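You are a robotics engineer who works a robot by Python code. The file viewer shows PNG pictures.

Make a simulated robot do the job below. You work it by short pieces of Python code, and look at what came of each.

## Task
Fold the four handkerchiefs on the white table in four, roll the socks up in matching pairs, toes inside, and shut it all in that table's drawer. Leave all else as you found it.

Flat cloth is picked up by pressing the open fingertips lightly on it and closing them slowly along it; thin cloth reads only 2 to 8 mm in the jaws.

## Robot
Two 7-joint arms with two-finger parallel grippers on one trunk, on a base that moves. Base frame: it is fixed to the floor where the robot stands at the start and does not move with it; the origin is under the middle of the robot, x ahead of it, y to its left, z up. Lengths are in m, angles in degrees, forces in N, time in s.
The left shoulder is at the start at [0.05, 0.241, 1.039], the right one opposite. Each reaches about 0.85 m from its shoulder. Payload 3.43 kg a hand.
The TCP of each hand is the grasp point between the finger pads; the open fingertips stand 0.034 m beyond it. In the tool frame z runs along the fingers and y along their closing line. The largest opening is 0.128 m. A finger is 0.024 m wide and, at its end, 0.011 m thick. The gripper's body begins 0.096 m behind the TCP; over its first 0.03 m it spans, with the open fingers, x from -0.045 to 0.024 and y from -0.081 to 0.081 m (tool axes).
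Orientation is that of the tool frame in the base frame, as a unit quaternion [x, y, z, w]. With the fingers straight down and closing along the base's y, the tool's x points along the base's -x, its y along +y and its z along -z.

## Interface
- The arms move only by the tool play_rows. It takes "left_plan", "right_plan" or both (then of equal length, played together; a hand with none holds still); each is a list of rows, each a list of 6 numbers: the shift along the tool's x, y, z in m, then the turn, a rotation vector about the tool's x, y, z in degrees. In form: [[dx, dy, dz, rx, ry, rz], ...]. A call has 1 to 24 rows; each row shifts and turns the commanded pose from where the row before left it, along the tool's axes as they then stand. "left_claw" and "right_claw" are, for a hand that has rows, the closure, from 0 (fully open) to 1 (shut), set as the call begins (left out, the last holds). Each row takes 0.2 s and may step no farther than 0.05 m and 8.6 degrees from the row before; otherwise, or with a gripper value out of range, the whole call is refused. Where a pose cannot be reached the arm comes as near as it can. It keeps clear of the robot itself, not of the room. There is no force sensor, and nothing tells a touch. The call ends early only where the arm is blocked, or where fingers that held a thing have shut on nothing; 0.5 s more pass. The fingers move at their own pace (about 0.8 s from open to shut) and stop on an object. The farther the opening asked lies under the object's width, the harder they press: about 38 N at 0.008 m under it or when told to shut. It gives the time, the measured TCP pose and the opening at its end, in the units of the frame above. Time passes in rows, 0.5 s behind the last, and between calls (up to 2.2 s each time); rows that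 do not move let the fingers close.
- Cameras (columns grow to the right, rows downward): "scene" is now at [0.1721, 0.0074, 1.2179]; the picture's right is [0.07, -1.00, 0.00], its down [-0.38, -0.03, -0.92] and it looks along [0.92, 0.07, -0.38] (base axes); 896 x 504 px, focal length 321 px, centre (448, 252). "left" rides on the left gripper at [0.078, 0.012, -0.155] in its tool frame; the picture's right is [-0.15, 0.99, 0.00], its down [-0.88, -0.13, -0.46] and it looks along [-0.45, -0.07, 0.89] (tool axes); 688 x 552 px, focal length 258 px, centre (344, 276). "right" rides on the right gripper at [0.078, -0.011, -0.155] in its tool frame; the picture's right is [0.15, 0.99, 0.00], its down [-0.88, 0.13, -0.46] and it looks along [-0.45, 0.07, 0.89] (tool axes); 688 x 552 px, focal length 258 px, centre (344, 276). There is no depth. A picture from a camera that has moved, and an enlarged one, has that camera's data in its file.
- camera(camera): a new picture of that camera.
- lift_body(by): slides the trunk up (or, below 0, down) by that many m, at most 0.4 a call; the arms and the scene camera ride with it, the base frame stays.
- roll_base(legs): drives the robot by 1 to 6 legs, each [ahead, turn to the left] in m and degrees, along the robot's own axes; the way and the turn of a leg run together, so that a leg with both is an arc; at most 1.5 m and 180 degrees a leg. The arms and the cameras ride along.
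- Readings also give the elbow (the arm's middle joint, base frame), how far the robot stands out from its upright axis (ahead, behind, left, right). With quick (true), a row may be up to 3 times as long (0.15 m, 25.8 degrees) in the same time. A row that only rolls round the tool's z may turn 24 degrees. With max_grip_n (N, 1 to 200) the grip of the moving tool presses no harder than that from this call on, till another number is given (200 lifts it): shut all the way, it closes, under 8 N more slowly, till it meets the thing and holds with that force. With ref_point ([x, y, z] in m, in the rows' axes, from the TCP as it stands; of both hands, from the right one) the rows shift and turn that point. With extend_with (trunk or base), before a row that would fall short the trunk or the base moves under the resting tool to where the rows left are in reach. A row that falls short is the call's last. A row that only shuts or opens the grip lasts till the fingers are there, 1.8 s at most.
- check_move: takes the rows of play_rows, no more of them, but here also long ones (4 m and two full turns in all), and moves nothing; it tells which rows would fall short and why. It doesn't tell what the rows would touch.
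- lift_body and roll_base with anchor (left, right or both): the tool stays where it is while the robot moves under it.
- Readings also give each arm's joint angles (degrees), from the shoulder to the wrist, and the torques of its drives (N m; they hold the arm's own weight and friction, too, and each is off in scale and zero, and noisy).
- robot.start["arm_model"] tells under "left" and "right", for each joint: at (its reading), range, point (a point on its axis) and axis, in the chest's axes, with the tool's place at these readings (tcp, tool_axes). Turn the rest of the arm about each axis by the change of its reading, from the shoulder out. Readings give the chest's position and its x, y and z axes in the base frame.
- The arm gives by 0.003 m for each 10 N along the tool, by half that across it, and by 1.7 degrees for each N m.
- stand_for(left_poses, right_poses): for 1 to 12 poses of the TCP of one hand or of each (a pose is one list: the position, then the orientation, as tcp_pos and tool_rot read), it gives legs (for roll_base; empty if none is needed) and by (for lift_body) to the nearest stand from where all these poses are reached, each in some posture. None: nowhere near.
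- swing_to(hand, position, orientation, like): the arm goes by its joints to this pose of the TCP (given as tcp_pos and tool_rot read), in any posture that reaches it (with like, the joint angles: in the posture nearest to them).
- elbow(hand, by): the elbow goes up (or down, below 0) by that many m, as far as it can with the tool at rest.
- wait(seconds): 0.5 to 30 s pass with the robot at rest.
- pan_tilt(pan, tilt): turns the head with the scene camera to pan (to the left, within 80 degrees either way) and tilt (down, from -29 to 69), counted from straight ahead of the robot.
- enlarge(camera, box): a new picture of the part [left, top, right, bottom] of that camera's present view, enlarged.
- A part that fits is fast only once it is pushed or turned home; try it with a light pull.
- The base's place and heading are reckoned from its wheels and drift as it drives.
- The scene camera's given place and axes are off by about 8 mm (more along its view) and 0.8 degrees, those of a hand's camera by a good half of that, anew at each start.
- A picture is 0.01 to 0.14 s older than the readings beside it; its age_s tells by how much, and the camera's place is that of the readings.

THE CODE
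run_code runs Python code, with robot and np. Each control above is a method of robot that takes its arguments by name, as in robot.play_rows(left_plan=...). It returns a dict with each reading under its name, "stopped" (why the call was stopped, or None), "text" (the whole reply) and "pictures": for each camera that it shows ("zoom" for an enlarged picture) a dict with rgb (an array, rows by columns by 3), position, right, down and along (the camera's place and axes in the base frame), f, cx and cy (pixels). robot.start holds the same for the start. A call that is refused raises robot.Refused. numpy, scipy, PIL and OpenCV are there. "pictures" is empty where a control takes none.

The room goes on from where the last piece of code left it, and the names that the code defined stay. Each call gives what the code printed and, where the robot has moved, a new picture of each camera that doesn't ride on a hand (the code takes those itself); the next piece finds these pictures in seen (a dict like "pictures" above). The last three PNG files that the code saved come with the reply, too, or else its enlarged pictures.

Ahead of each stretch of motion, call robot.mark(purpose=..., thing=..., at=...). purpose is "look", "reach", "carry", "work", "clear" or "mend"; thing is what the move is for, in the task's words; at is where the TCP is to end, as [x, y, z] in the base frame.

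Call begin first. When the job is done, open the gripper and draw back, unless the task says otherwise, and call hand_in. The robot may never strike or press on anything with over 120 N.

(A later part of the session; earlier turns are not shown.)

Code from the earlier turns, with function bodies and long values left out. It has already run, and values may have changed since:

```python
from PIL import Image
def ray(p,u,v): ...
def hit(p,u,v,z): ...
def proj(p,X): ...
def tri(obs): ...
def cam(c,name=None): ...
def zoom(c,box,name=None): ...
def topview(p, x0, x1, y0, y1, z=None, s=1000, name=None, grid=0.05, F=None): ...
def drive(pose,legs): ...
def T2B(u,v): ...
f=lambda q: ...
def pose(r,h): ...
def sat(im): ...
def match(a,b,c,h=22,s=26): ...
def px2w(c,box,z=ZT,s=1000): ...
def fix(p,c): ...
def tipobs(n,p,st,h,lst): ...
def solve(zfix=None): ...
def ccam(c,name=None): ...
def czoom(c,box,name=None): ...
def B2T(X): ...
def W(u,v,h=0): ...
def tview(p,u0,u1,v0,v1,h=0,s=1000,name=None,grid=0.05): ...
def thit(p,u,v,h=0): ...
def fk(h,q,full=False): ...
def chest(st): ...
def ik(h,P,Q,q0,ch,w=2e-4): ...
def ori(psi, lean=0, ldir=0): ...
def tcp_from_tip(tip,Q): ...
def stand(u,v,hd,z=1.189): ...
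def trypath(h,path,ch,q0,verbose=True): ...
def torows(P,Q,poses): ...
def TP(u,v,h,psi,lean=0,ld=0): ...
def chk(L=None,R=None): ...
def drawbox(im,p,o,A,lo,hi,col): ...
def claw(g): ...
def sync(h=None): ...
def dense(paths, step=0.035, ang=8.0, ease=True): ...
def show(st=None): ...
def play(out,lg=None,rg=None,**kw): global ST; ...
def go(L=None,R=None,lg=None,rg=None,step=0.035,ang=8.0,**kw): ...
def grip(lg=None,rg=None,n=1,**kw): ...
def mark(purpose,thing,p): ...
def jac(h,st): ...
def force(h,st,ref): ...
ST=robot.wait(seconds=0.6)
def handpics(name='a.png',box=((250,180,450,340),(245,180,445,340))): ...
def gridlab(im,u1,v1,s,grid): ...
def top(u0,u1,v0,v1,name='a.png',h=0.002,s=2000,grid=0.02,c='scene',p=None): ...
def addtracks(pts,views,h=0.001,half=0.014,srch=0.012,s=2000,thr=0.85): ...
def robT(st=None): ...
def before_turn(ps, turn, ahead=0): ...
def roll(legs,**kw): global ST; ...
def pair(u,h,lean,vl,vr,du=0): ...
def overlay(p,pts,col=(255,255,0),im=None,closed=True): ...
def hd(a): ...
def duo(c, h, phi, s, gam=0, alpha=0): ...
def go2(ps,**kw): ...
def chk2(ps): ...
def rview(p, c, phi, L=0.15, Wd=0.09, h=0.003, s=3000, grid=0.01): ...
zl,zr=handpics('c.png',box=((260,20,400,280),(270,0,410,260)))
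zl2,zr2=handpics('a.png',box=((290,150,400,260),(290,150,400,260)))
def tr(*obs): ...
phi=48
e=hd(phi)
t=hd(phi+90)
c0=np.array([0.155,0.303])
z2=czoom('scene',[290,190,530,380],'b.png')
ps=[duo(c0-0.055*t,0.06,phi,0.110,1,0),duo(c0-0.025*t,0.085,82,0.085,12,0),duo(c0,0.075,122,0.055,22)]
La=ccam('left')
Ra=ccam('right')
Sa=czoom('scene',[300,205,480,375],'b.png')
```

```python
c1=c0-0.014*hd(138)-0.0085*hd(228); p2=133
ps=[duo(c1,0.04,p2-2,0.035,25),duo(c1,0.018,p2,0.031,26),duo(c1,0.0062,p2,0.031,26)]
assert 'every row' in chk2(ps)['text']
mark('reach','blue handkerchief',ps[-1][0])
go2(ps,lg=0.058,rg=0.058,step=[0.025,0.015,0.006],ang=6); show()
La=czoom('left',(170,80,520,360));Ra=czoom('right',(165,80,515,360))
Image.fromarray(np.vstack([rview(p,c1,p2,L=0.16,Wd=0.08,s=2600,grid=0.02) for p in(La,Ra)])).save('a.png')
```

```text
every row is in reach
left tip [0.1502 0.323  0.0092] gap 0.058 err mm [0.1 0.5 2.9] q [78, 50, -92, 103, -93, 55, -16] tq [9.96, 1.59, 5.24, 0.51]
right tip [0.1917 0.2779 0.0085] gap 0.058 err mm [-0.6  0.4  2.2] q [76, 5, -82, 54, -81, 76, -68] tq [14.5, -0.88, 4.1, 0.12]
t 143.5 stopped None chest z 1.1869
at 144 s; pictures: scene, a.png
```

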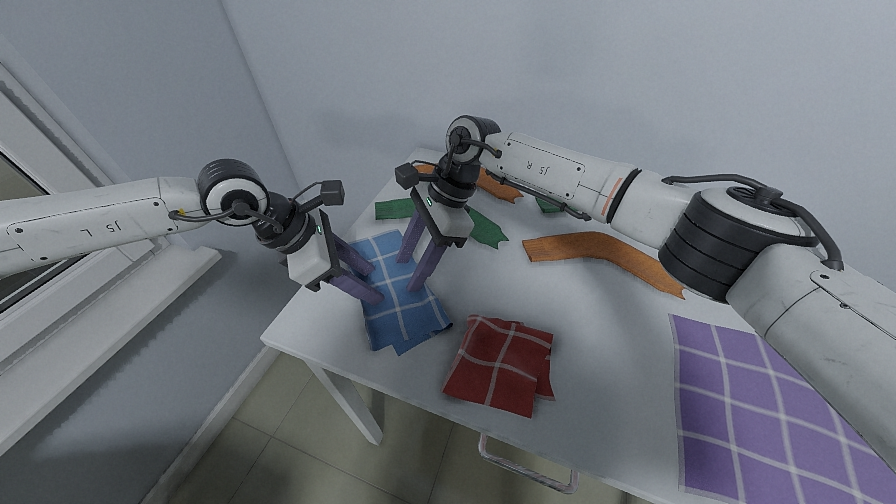

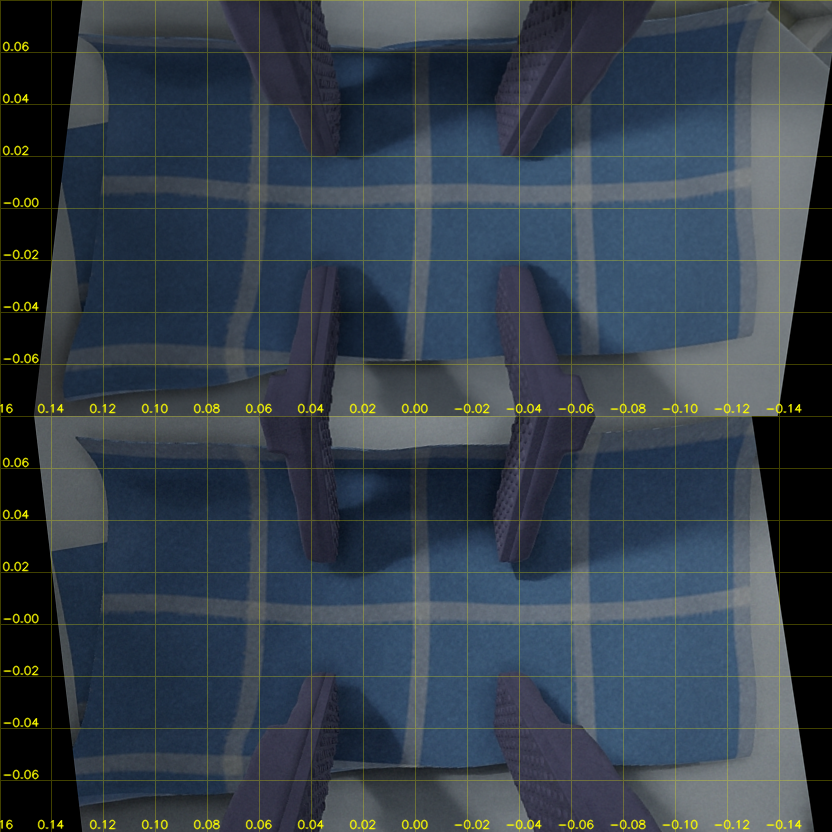

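```python
mark('work','blue handkerchief',ps[-1][0])
grip(0,0,max_grip_n=30); show()
La,Ra=handpics('b.png',box=((170,80,520,360),(165,80,515,360)))
```

```text
left tip [0.1512 0.3234 0.009 ] gap 0.002 err mm [1.  0.9 2.7] q [78, 50, -92, 103, -94, 55, -16] tq [10.19, 0.47, 4.96, 1.31]
right tip [0.1921 0.2782 0.0084] gap 0.0017 err mm [-0.   0.8  2.1] q [76, 4, -82, 53, -81, 76, -69] tq [15.88, -0.94, 3.68, 0.67]
t 145.9 stopped None chest z 1.1868
at 146 s; pictures: scene, b.png
```

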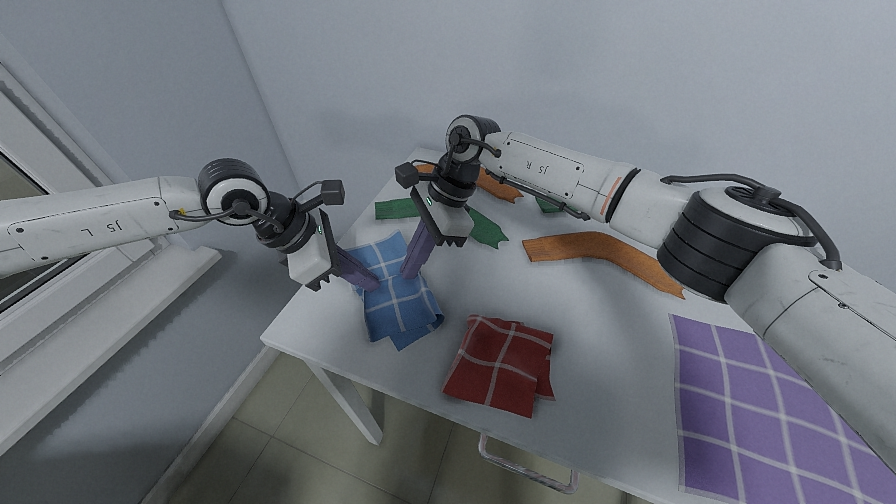

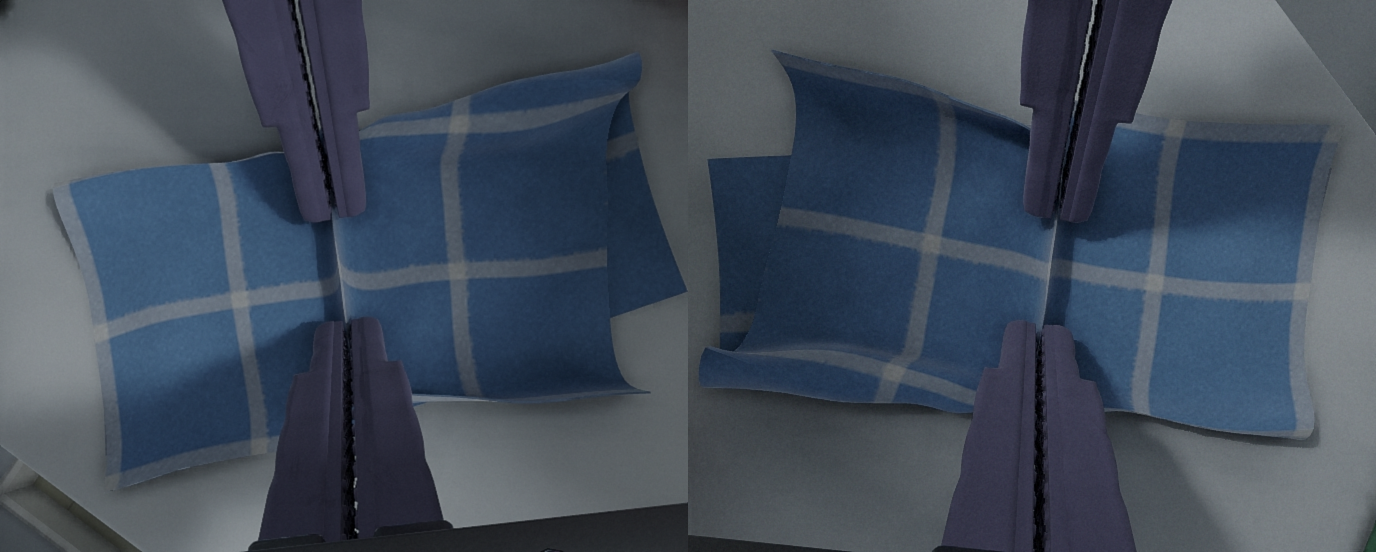

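```python
ps=[duo(c1,0.06,p2,0.0315,26),duo((0.185,0.315),0.135,112,0.032,26,3),duo((0.205,0.335),0.135,92,0.032,26,6)]
assert 'every row' in chk2(ps)['text']
mark('work','blue handkerchief',ps[-1][0])
go2(ps,step=0.02,ang=5); show()
z2=czoom('scene',[290,160,490,330],'a.png')
La,Ra=handpics('b.png',box=((200,100,490,332),(195,100,485,332)))
```

```text
every row is in reach
left tip [0.2042 0.3661 0.136 ] gap 0.0017 err mm [ 0.4 -0.6  0.8] q [88, 37, -81, 69, -69, 85, -78] tq [15.35, 2.21, 5.31, -0.43]
right tip [0.2062 0.3037 0.1351] gap 0.0017 err mm [-0.1  0.6  0. ] q [90, 12, -84, 82, -96, 69, -3] tq [16.57, 0.55, 5.98, -0.44]
t 148.5 stopped None chest z 1.1847
at 149 s; pictures: scene, a.png, b.png
```

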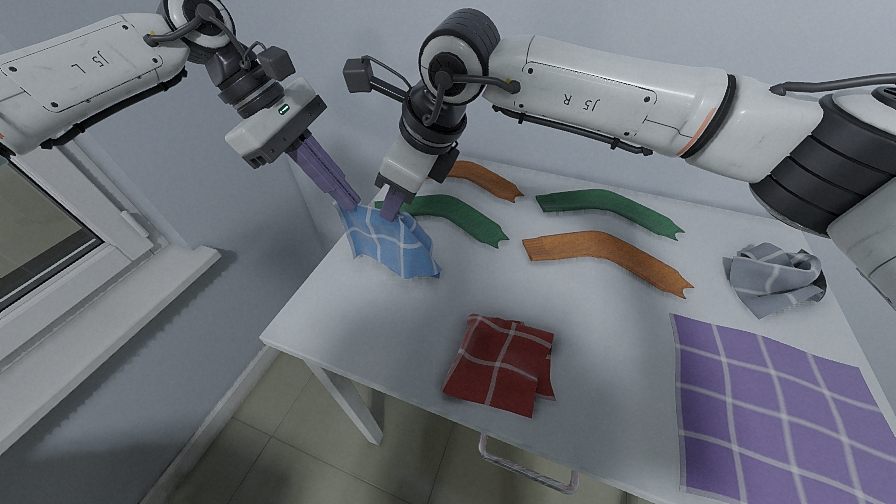

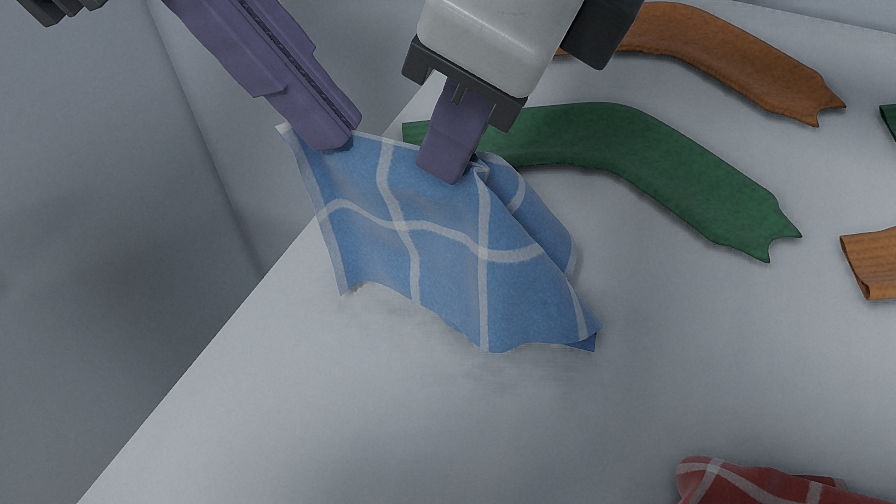

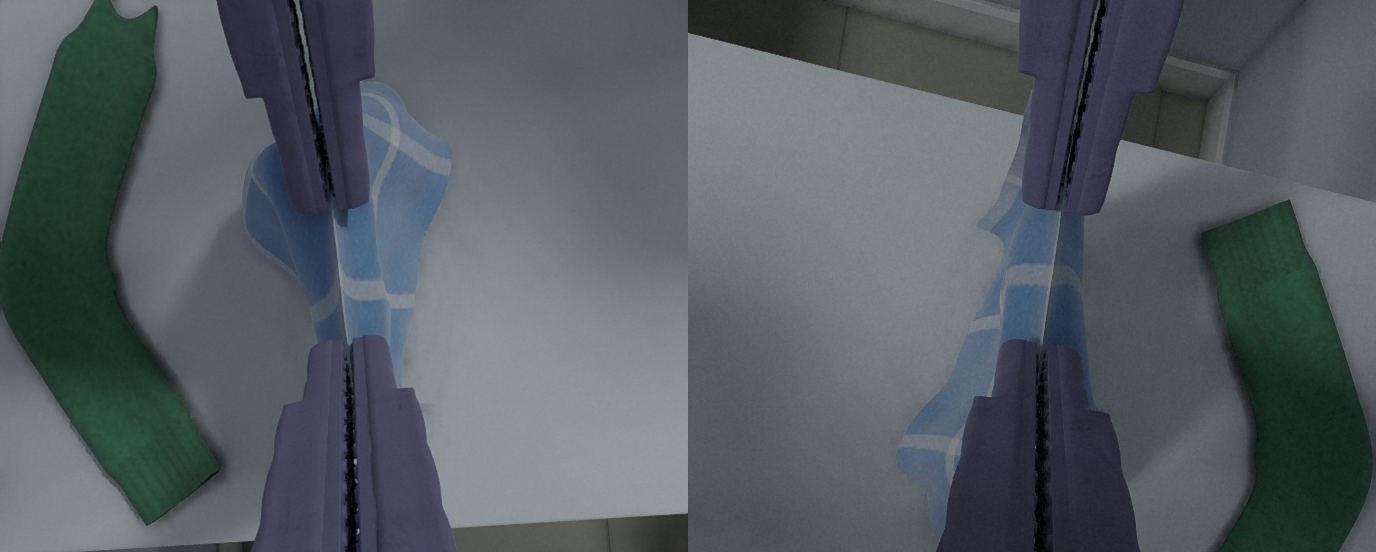

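```python
vv=0.345
ps=[duo((0.187,0.338),0.120,92,0.032,26,8),duo((0.155,0.341),0.098,92,0.032,26,11),duo((0.12,0.343),0.068,92,0.032,26,15),duo((0.085,vv),0.038,92,0.032,26,19),duo((0.060,vv),0.022,92,0.032,26,22)]
rel=[duo((0.058,vv),0.025,92,0.032,26,22)]
out_=[duo((0.04,vv),0.065,92,0.04,25,17)]
assert 'every row' in chk2(ps+rel+out_)['text']
mark('work','blue handkerchief',ps[-1][0])
go2(ps,step=0.014,ang=5); show()
z2=czoom('scene',[270,230,470,400],'b.png')
La,Ra=handpics('c.png',box=((170,80,520,360),(165,80,515,360)))
```

```text
every row is in reach
left tip [0.0588 0.3769 0.0221] gap 0.0017 err mm [0.  0.2 0.1] q [69, 74, -86, 115, -81, 50, -81] tq [8.32, 3.74, 6.08, -0.33]
right tip [0.0607 0.3145 0.0225] gap 0.0017 err mm [-0.5  1.3  0.5] q [83, -1, -103, 106, -134, 72, 40] tq [12.42, -1.07, 5.49, 0.37]
t 152.5 stopped None chest z 1.1867
at 152 s; pictures: scene, b.png, c.png
```

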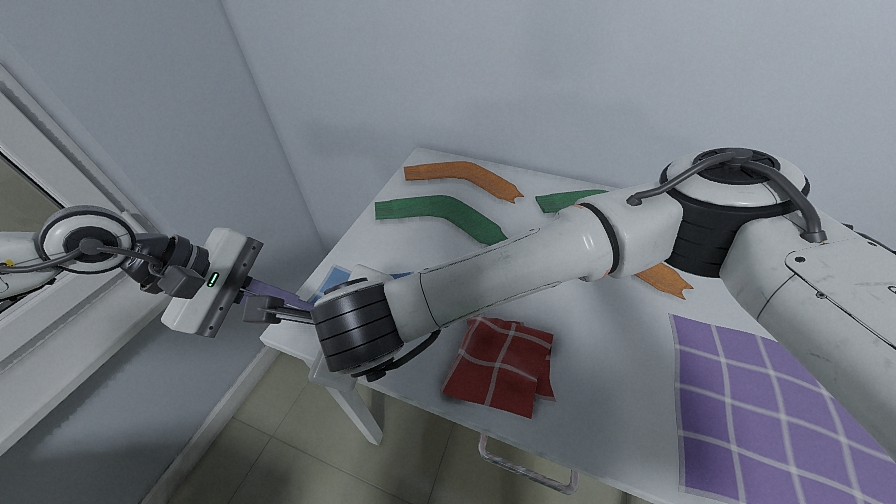

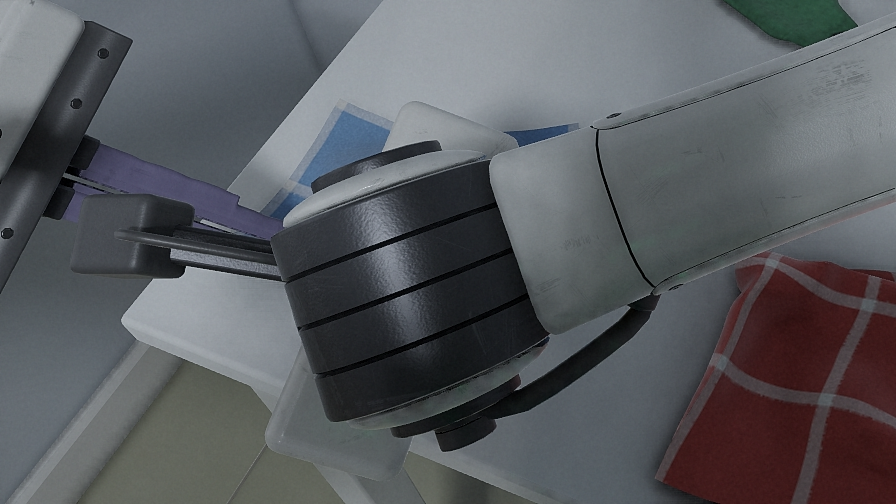

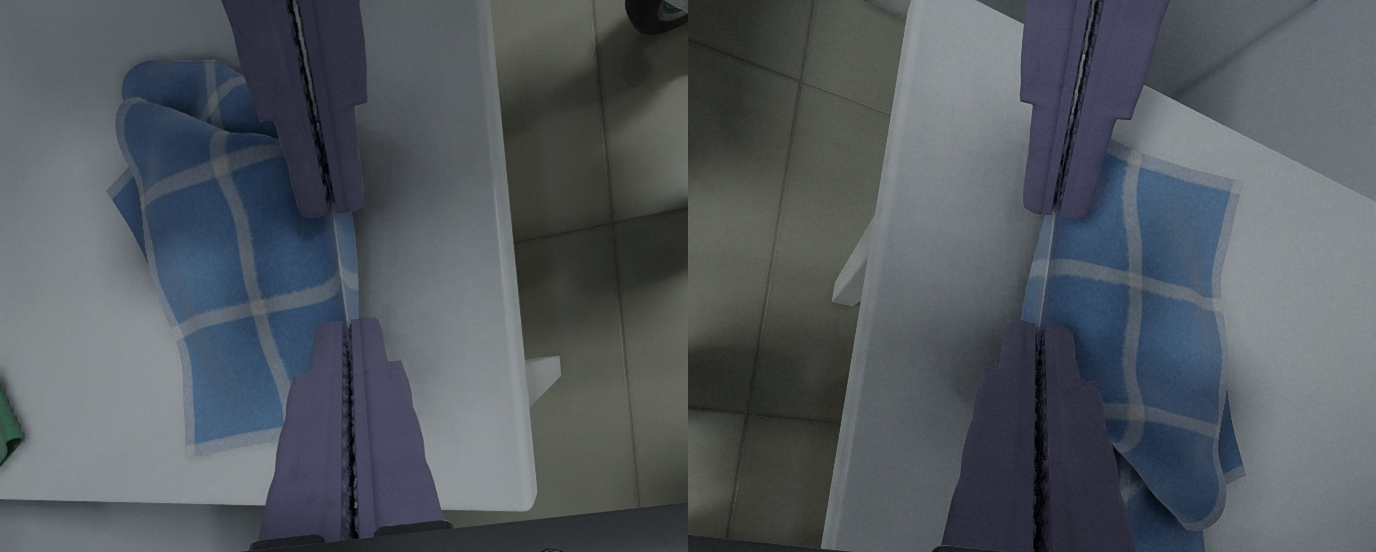

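```python
mark('clear','blue handkerchief',duo((0.06,0.30),0.11,90,0.11,8)[0])
go2(rel,lg=0.024,rg=0.024,max_grip_n=200)
ps=out_+[(TP(0.05,0.41,0.11,-90,8,-90),TP(0.08,0.12,0.11,90,8,90))]
go2(ps,step=[0.015,0.035]); show()
La=ccam('left');Sa=czoom('scene',[290,235,450,375],'b.png')
Image.fromarray(np.hstack([top(0,0.22,0.2,0.46,None,h=0.005,s=2600,p=p) for p in(Sa,La)])).save('a.png')
```

```text
left tip [0.05   0.4096 0.1103] gap 0.0238 err mm [-0.2 -0.3  0.3] q [89, 58, -84, 107, -82, 91, -61] tq [10.56, -0.77, 5.97, 0.19]
right tip [0.0796 0.1203 0.1098] gap 0.0238 err mm [-0.6  0.2 -0.2] q [90, 28, -84, 120, -90, 88, 21] tq [12.67, -1.39, 6.16, -0.68]
t 156.4 stopped None chest z 1.186
at 156 s; pictures: scene, b.png, a.png
```

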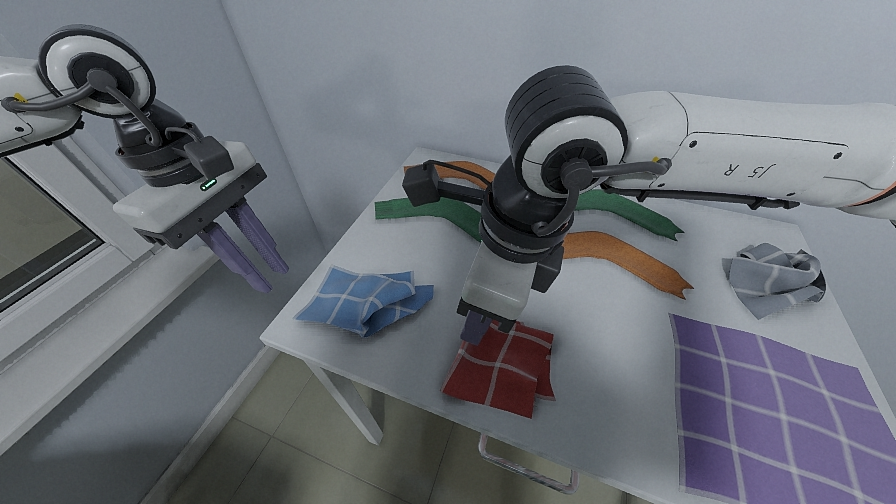

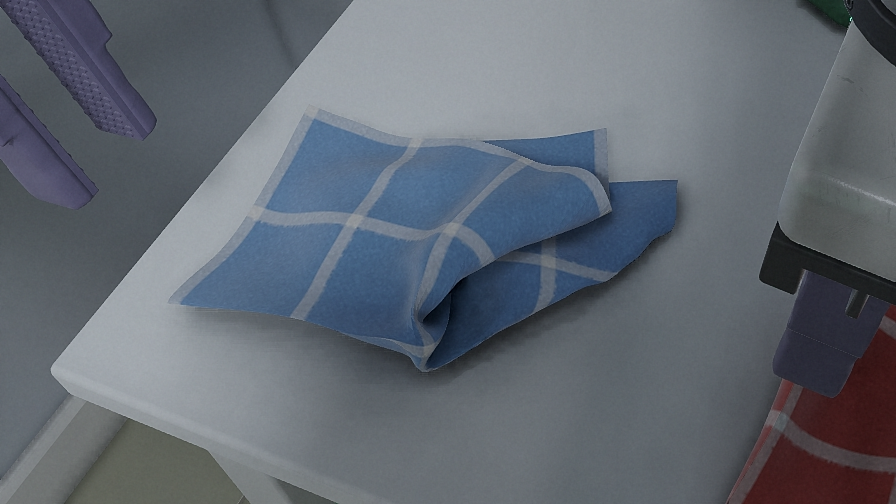

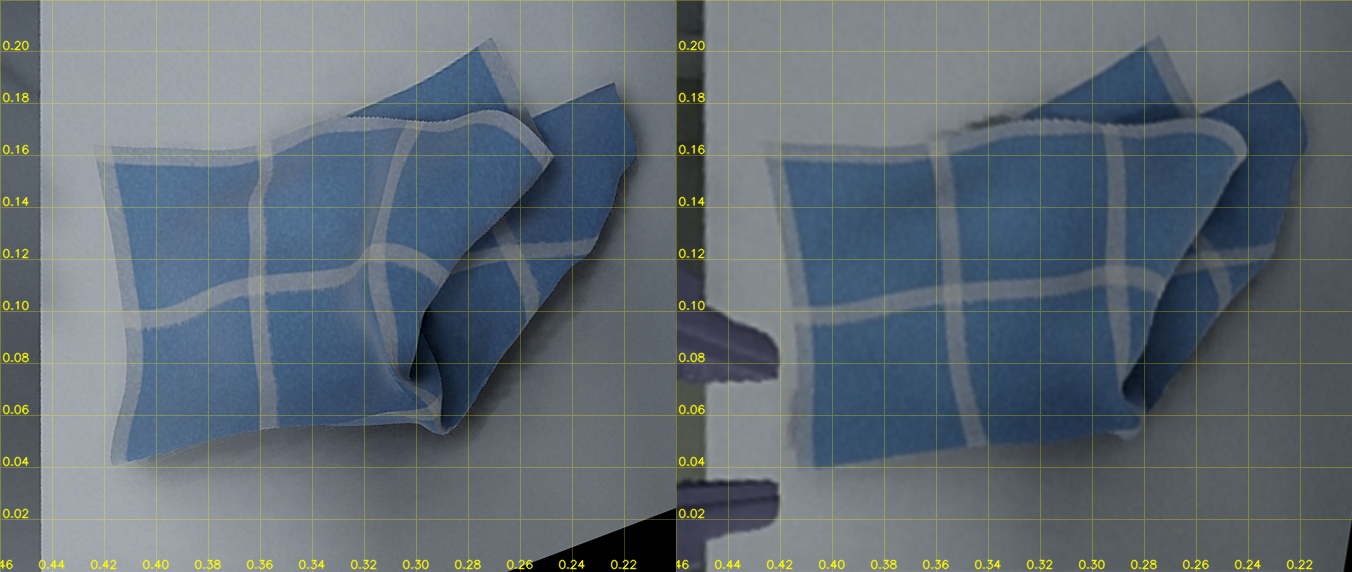

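```python
LA=TP(0.1305,0.392,0.0055,-90,20,-90)
L=[TP(0.11,0.40,0.05,-90,17,-90),TP(0.1305,0.392,0.02,-90,20,-90),LA,LA]
R=[TP(0.17,0.22,0.08,165,12,25),TP(0.205,0.277,0.035,205,15,25),TP(0.205,0.277,0.012,205,15,25),TP(0.205,0.277,0.0045,205,15,25)]
R2=[TP(0.243,0.280,0.0045,205,15,25)]
r_=chk(L+[LA],R+R2)
assert 'every row' in r_['text']
mark('mend','blue handkerchief',R[-1])
go(L,R,lg=0.056,rg=0.0,step=[0.03,0.02,0.01,0.005]); show()
go(R=R2,step=0.01); show()
Sa=czoom('scene',[290,200,480,375],'b.png');Ra=ccam('right');La=ccam('left')
Image.fromarray(np.hstack([top(0.02,0.3,0.2,0.46,None,h=0.003,s=2000,p=p) for p in(Sa,La,Ra)])).save('a.png')
```

```text
every row is in reach
left tip [0.1304 0.3913 0.0079] gap 0.056 err mm [ 0.  -0.7  2.5] q [76, 45, -84, 80, -79, 80, -77] tq [12.11, 0.62, 4.84, 0.79]
right tip [0.2047 0.2769 0.0059] gap 0.0 err mm [-0.3 -0.1  1.5] q [86, -1, -100, 72, -105, 74, -108] tq [13.44, -0.75, 4.34, -0.21]
t 160.6 stopped None chest z 1.1861
left tip [0.1305 0.3913 0.0079] gap 0.056 err mm [ 0.1 -0.7  2.5] q [76, 45, -84, 80, -79, 80, -77] tq [11.88, 0.93, 5.08, 1.15]
right tip [0.2413 0.2801 0.0059] gap 0.0 err mm [-1.6  0.1  1.5] q [85, -2, -99, 63, -103, 73, -116] tq [14.1, -1.59, 4.69, -1.2]
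t 161.7 stopped None chest z 1.186
at 162 s; pictures: scene, b.png, a.png
```

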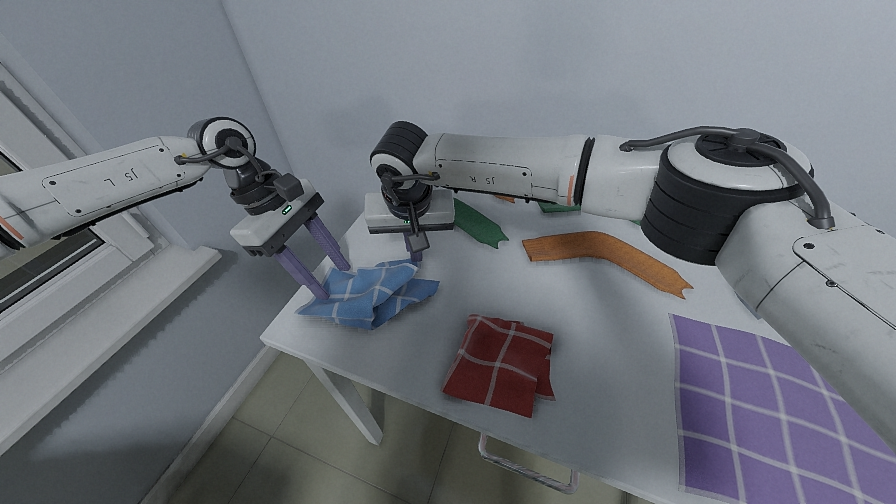

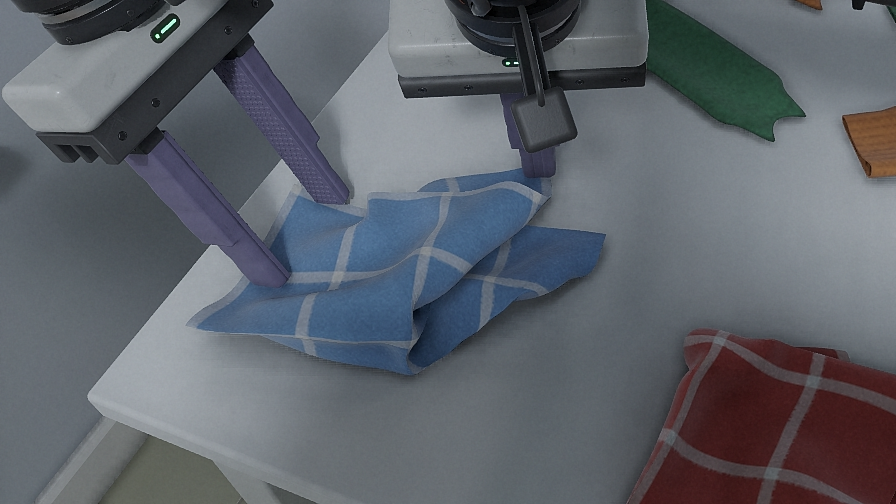

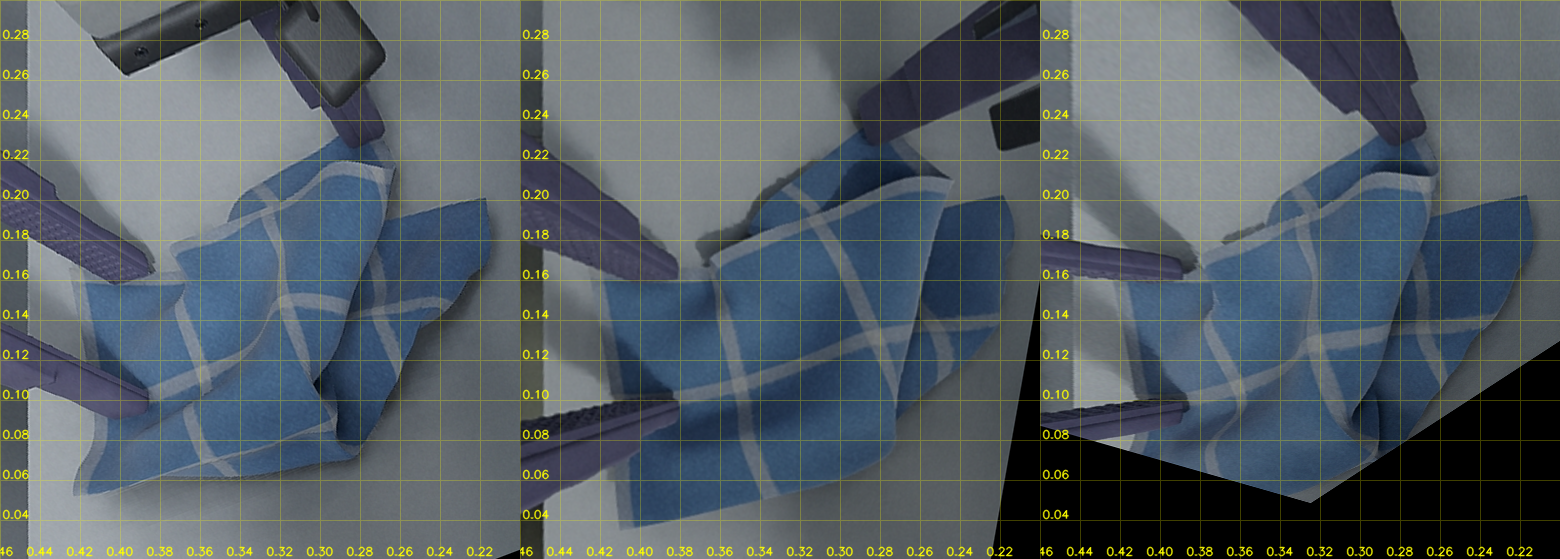

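```python
mark('mend','blue handkerchief',TP(0.135,0.45,0.09,-90,10,-90))
grip(lg=0,max_grip_n=30); show()
z1=czoom('left',(200,120,500,360))
assert 0.001<ST['left_finger_gap']<0.005
go([TP(0.13,0.405,0.05,-90,17,-90),TP(0.135,0.45,0.10,-90,10,-90)],step=0.018); show()
Sa=czoom('scene',[250,180,480,375],'b.png');Ra=ccam('right');La=ccam('left')
Image.fromarray(np.hstack([z1['rgb'],La['rgb']])).save('c.png')
Image.fromarray(np.hstack([top(0.02,0.3,0.2,0.46,None,h=0.003,s=2000,p=p) for p in(Sa,Ra)])).save('a.png')
```

```text
left tip [0.1313 0.3914 0.0081] gap 0.0022 err mm [ 0.7 -0.4  2.6] q [76, 45, -84, 80, -79, 79, -78] tq [11.86, 0.97, 4.74, 0.36]
right tip [0.2412 0.28   0.0059] gap 0.0 err mm [-1.7 -0.   1.5] q [85, -2, -99, 63, -103, 73, -116] tq [14.2, 0.01, 4.03, -0.83]
t 164.3 stopped None chest z 1.186
left tip [0.1355 0.4489 0.1002] gap 0.0022 err mm [ 0.5 -0.7  0.1] q [89, 46, -85, 80, -81, 92, -76] tq [14.45, 1.71, 5.93, -0.57]
right tip [0.2417 0.2815 0.006 ] gap 0.0 err mm [-1.3  1.4  1.6] q [85, -2, -99, 63, -103, 73, -116] tq [14.24, 0.92, 3.17, -0.81]
t 166.1 stopped None chest z 1.1851
at 166 s; pictures: scene, b.png, c.png, a.png
```

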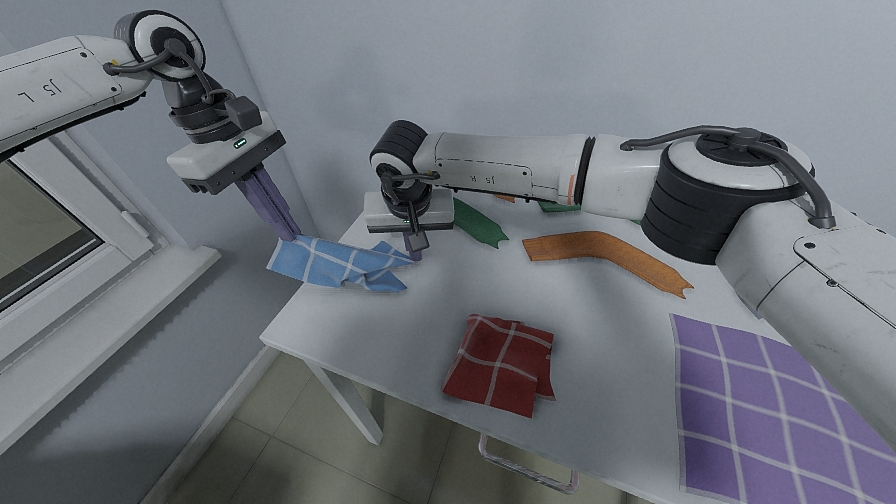

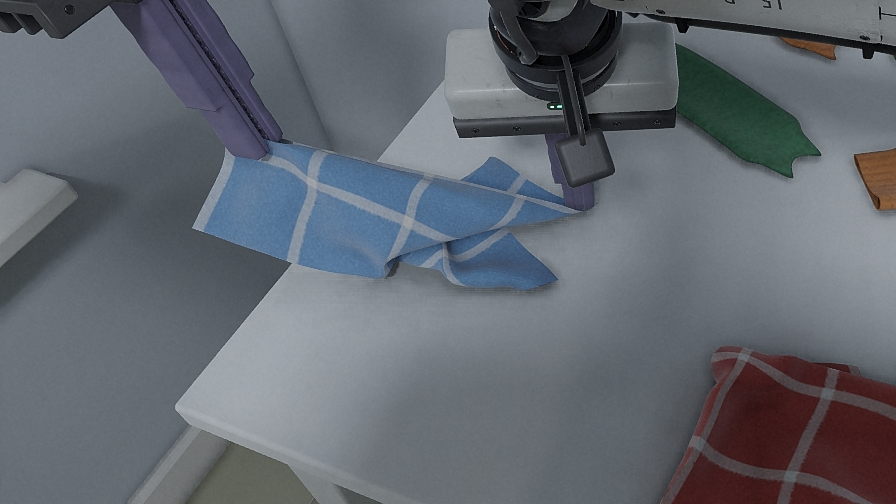

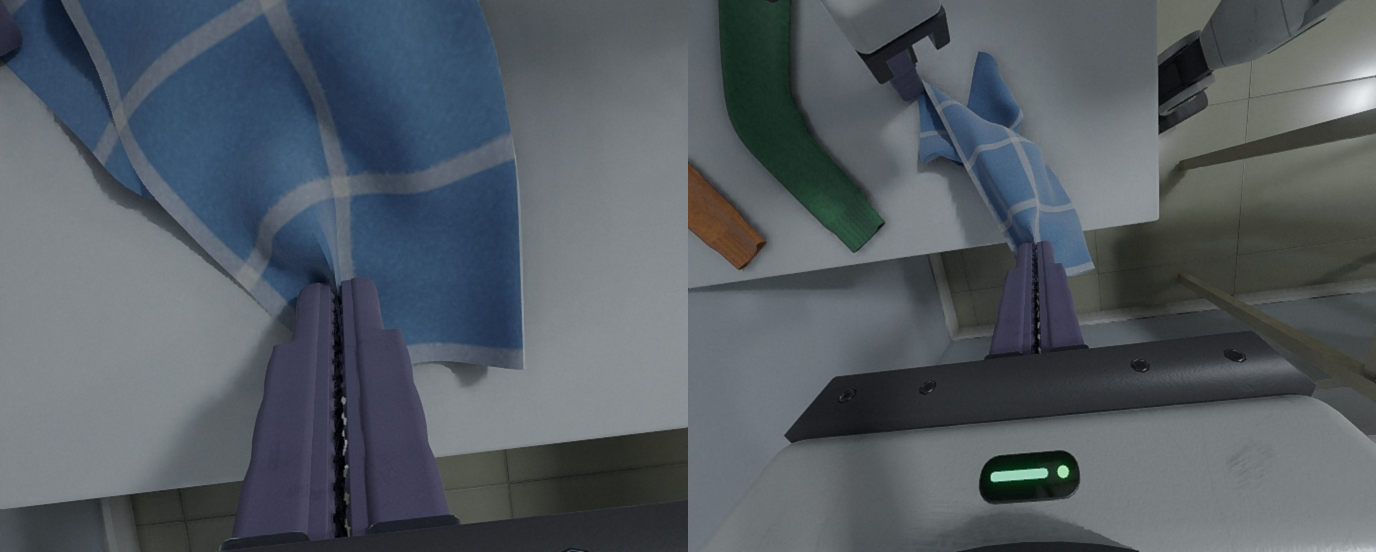

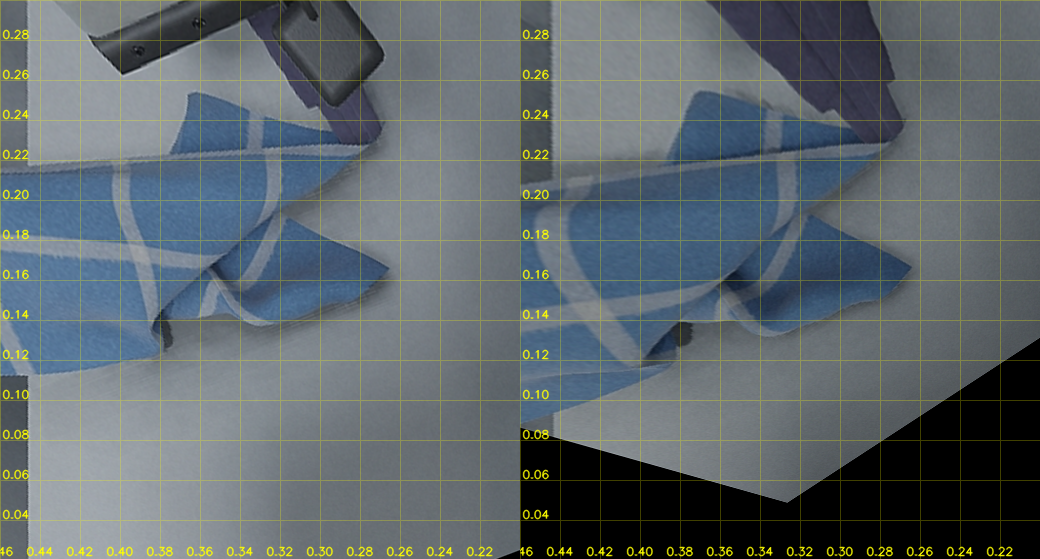

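```python
mark('mend','blue handkerchief',TP(0.12,0.40,0.03,-90,10,-90))
go([TP(0.128,0.425,0.06,-90,10,-90),TP(0.12,0.405,0.025,-90,10,-90)],step=0.02)
grip(lg=0.05,max_grip_n=200)
L=[TP(0.12,0.405,0.07,-90,10,-90),TP(0.19,0.35,0.085,-90,15,-90)]
R=[TP(0.243,0.278,0.05,205,15,25),TP(0.15,0.17,0.09,120,18,90)]
assert 'every row' in chk(L,R)['text']
go(L,R,rg=0.055,step=[0.02,0.03]); show()
Sa=czoom('scene',[290,200,480,375],'b.png');Ra=ccam('right');La=ccam('left')
Image.fromarray(np.hstack([top(0.02,0.3,0.2,0.46,None,h=0.003,s=2000,p=p) for p in(Sa,La,Ra)])).save('a.png')
```

```text
every row is in reach
left tip [0.1897 0.3498 0.0856] gap 0.0498 err mm [-0.5 -0.3  0.7] q [86, 32, -83, 73, -81, 88, -69] tq [15.26, 0.41, 5.91, 0.67]
right tip [0.1491 0.1705 0.0897] gap 0.0552 err mm [-1.   0.5 -0.3] q [86, 30, -85, 108, -95, 76, -22] tq [13.99, -0.08, 6.41, -0.09]
t 172.6 stopped None chest z 1.1851
at 173 s; pictures: scene, b.png, a.png
```

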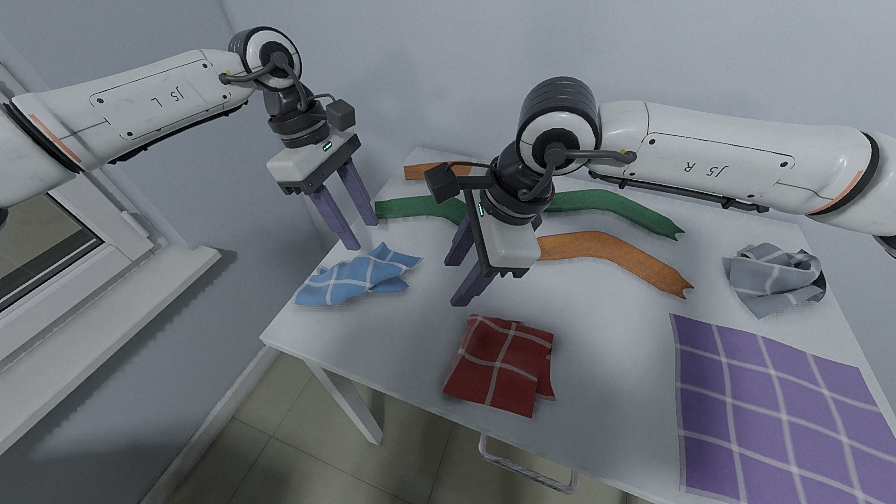

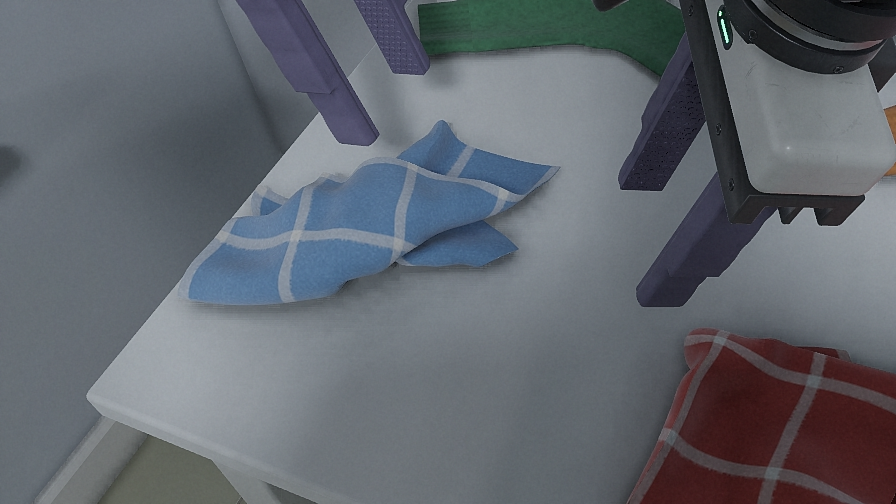

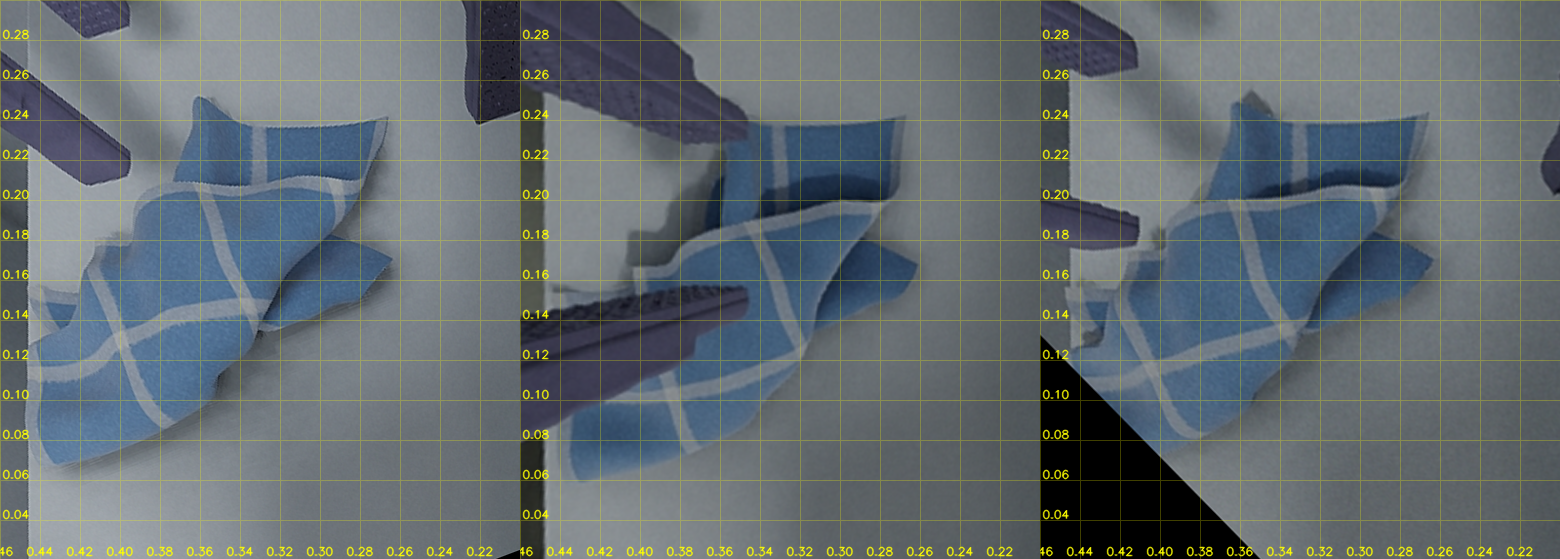

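```python
L=[TP(0.222,0.315,0.055,-35,6,-90),TP(0.229,0.301,0.02,0),TP(0.229,0.301,0.0005,0)]
mark('mend','blue handkerchief',L[-1])
go(L,lg=0.056,step=[0.03,0.02,0.007]); grip(lg=0,max_grip_n=30); show()
z1=czoom('left',(200,120,500,360))
assert 0.001<ST['left_finger_gap']<0.005
go([TP(0.232,0.315,0.05,-10),TP(0.24,0.375,0.11,-45,5,-90)],step=0.02); show()
Sa=czoom('scene',[270,160,480,375],'b.png');Ra=ccam('right');La=ccam('left')
Image.fromarray(np.hstack([z1['rgb'],La['rgb']])).save('c.png')
Image.fromarray(np.hstack([top(0.02,0.3,0.2,0.46,None,h=0.003,s=2000,p=p) for p in(Sa,Ra)])).save('a.png')
```

```text
left tip [0.23   0.3012 0.0034] gap 0.0022 err mm [1.  0.1 2.9] q [85, 14, -96, 63, -91, 81, 30] tq [13.09, -1.04, 4.69, -0.27]
right tip [0.1489 0.1705 0.0897] gap 0.0552 err mm [-1.2  0.5 -0.3] q [86, 30, -86, 108, -95, 75, -22] tq [14.31, -0.47, 6.63, -0.38]
t 178.0 stopped None chest z 1.1875
left tip [0.2393 0.3757 0.1108] gap 0.0022 err mm [-0.7  0.8  0.8] q [93, 20, -89, 55, -84, 92, -30] tq [17.23, -1.06, 4.68, 0.0]
right tip [0.1491 0.1708 0.0896] gap 0.0552 err mm [-1.   0.8 -0.4] q [86, 30, -86, 108, -95, 75, -22] tq [14.16, -0.98, 5.83, 0.39]
t 179.7 stopped None chest z 1.1875
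at 180 s; pictures: scene, b.png, c.png, a.png
```

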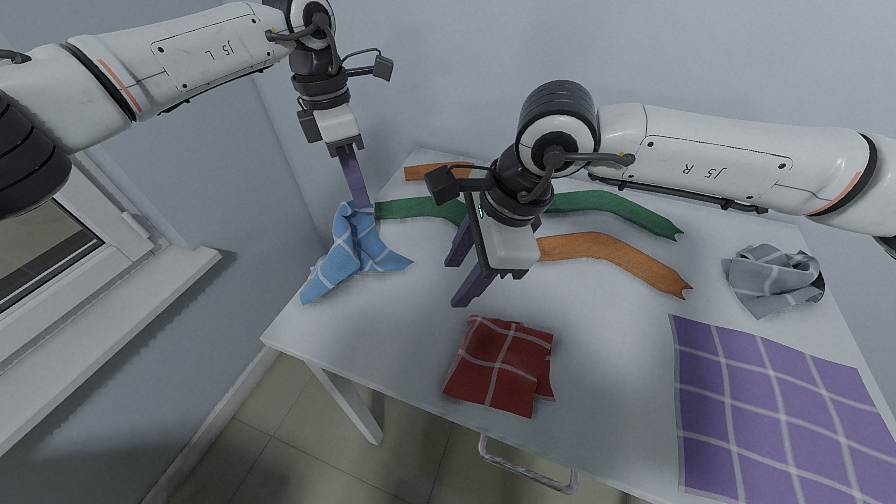

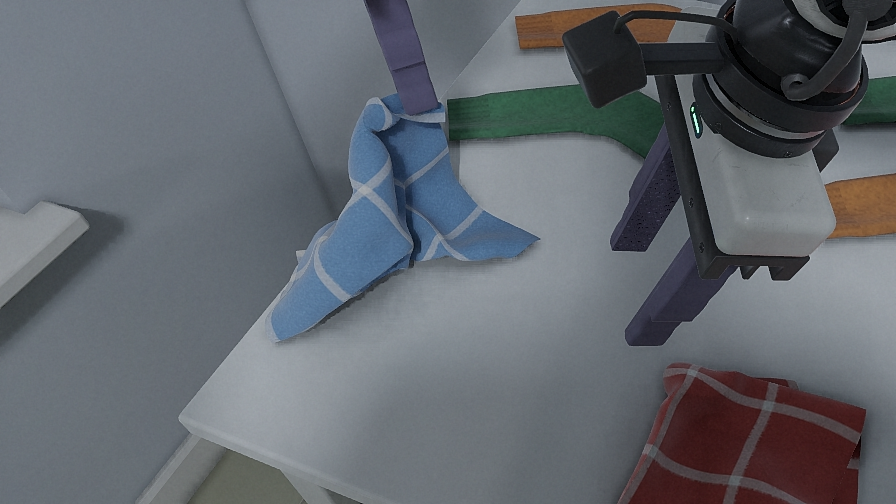

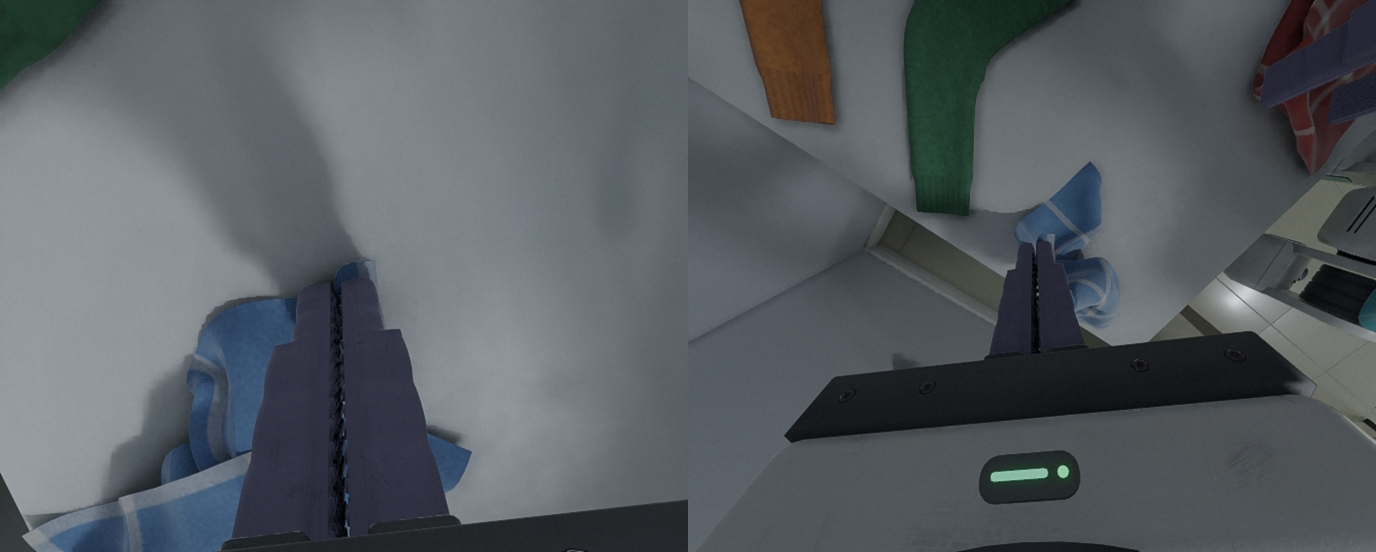

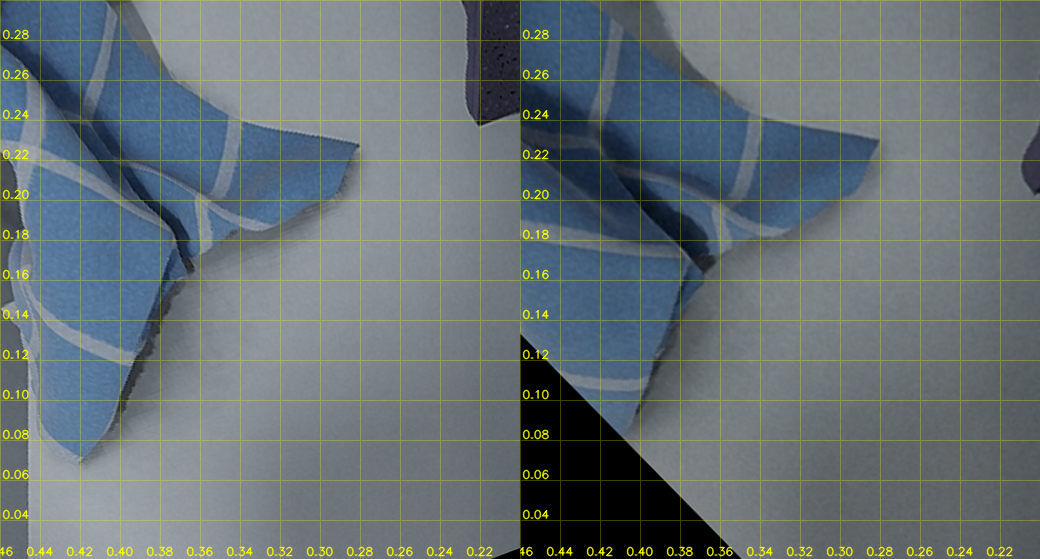

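```python
Lh=TP(0.24,0.39,0.11,-85,8,-90)
R=[TP(0.195,0.27,0.055,85,26,85),TP(0.204,0.308,0.022,82,27,82),TP(0.204,0.308,0.006,82,27,82)]
assert 'every row' in chk([Lh]*3,R)['text']
mark('mend','blue handkerchief',R[-1])
go([Lh]*3,R,rg=0.052,step=[0.025,0.018,0.007]); show()
z0=czoom('right',(200,120,500,360))
grip(rg=0,max_grip_n=30); show()
z1=czoom('right',(200,120,500,360))
Image.fromarray(np.hstack([z0['rgb'],z1['rgb']])).save('c.png')
```

```text
every row is in reach
left tip [0.2399 0.3899 0.1112] gap 0.0022 err mm [-0.2 -0.1  1.2] q [92, 21, -87, 52, -83, 92, -74] tq [15.9, -0.29, 4.61, 0.4]
right tip [0.2034 0.3083 0.008 ] gap 0.0521 err mm [-0.8  0.2  2. ] q [75, 11, -87, 78, -108, 60, 6] tq [13.47, -0.73, 4.21, 0.5]
t 182.5 stopped None chest z 1.1876
left tip [0.24   0.3899 0.1112] gap 0.0022 err mm [-0.1 -0.1  1.2] q [92, 21, -87, 52, -83, 92, -74] tq [16.5, -0.18, 4.83, 0.47]
right tip [0.2042 0.3088 0.0081] gap 0.0017 err mm [0.  0.8 2.1] q [75, 10, -87, 78, -107, 60, 6] tq [12.44, -1.78, 3.94, 0.61]
t 184.5 stopped None chest z 1.1875
at 185 s; pictures: scene, c.png
```

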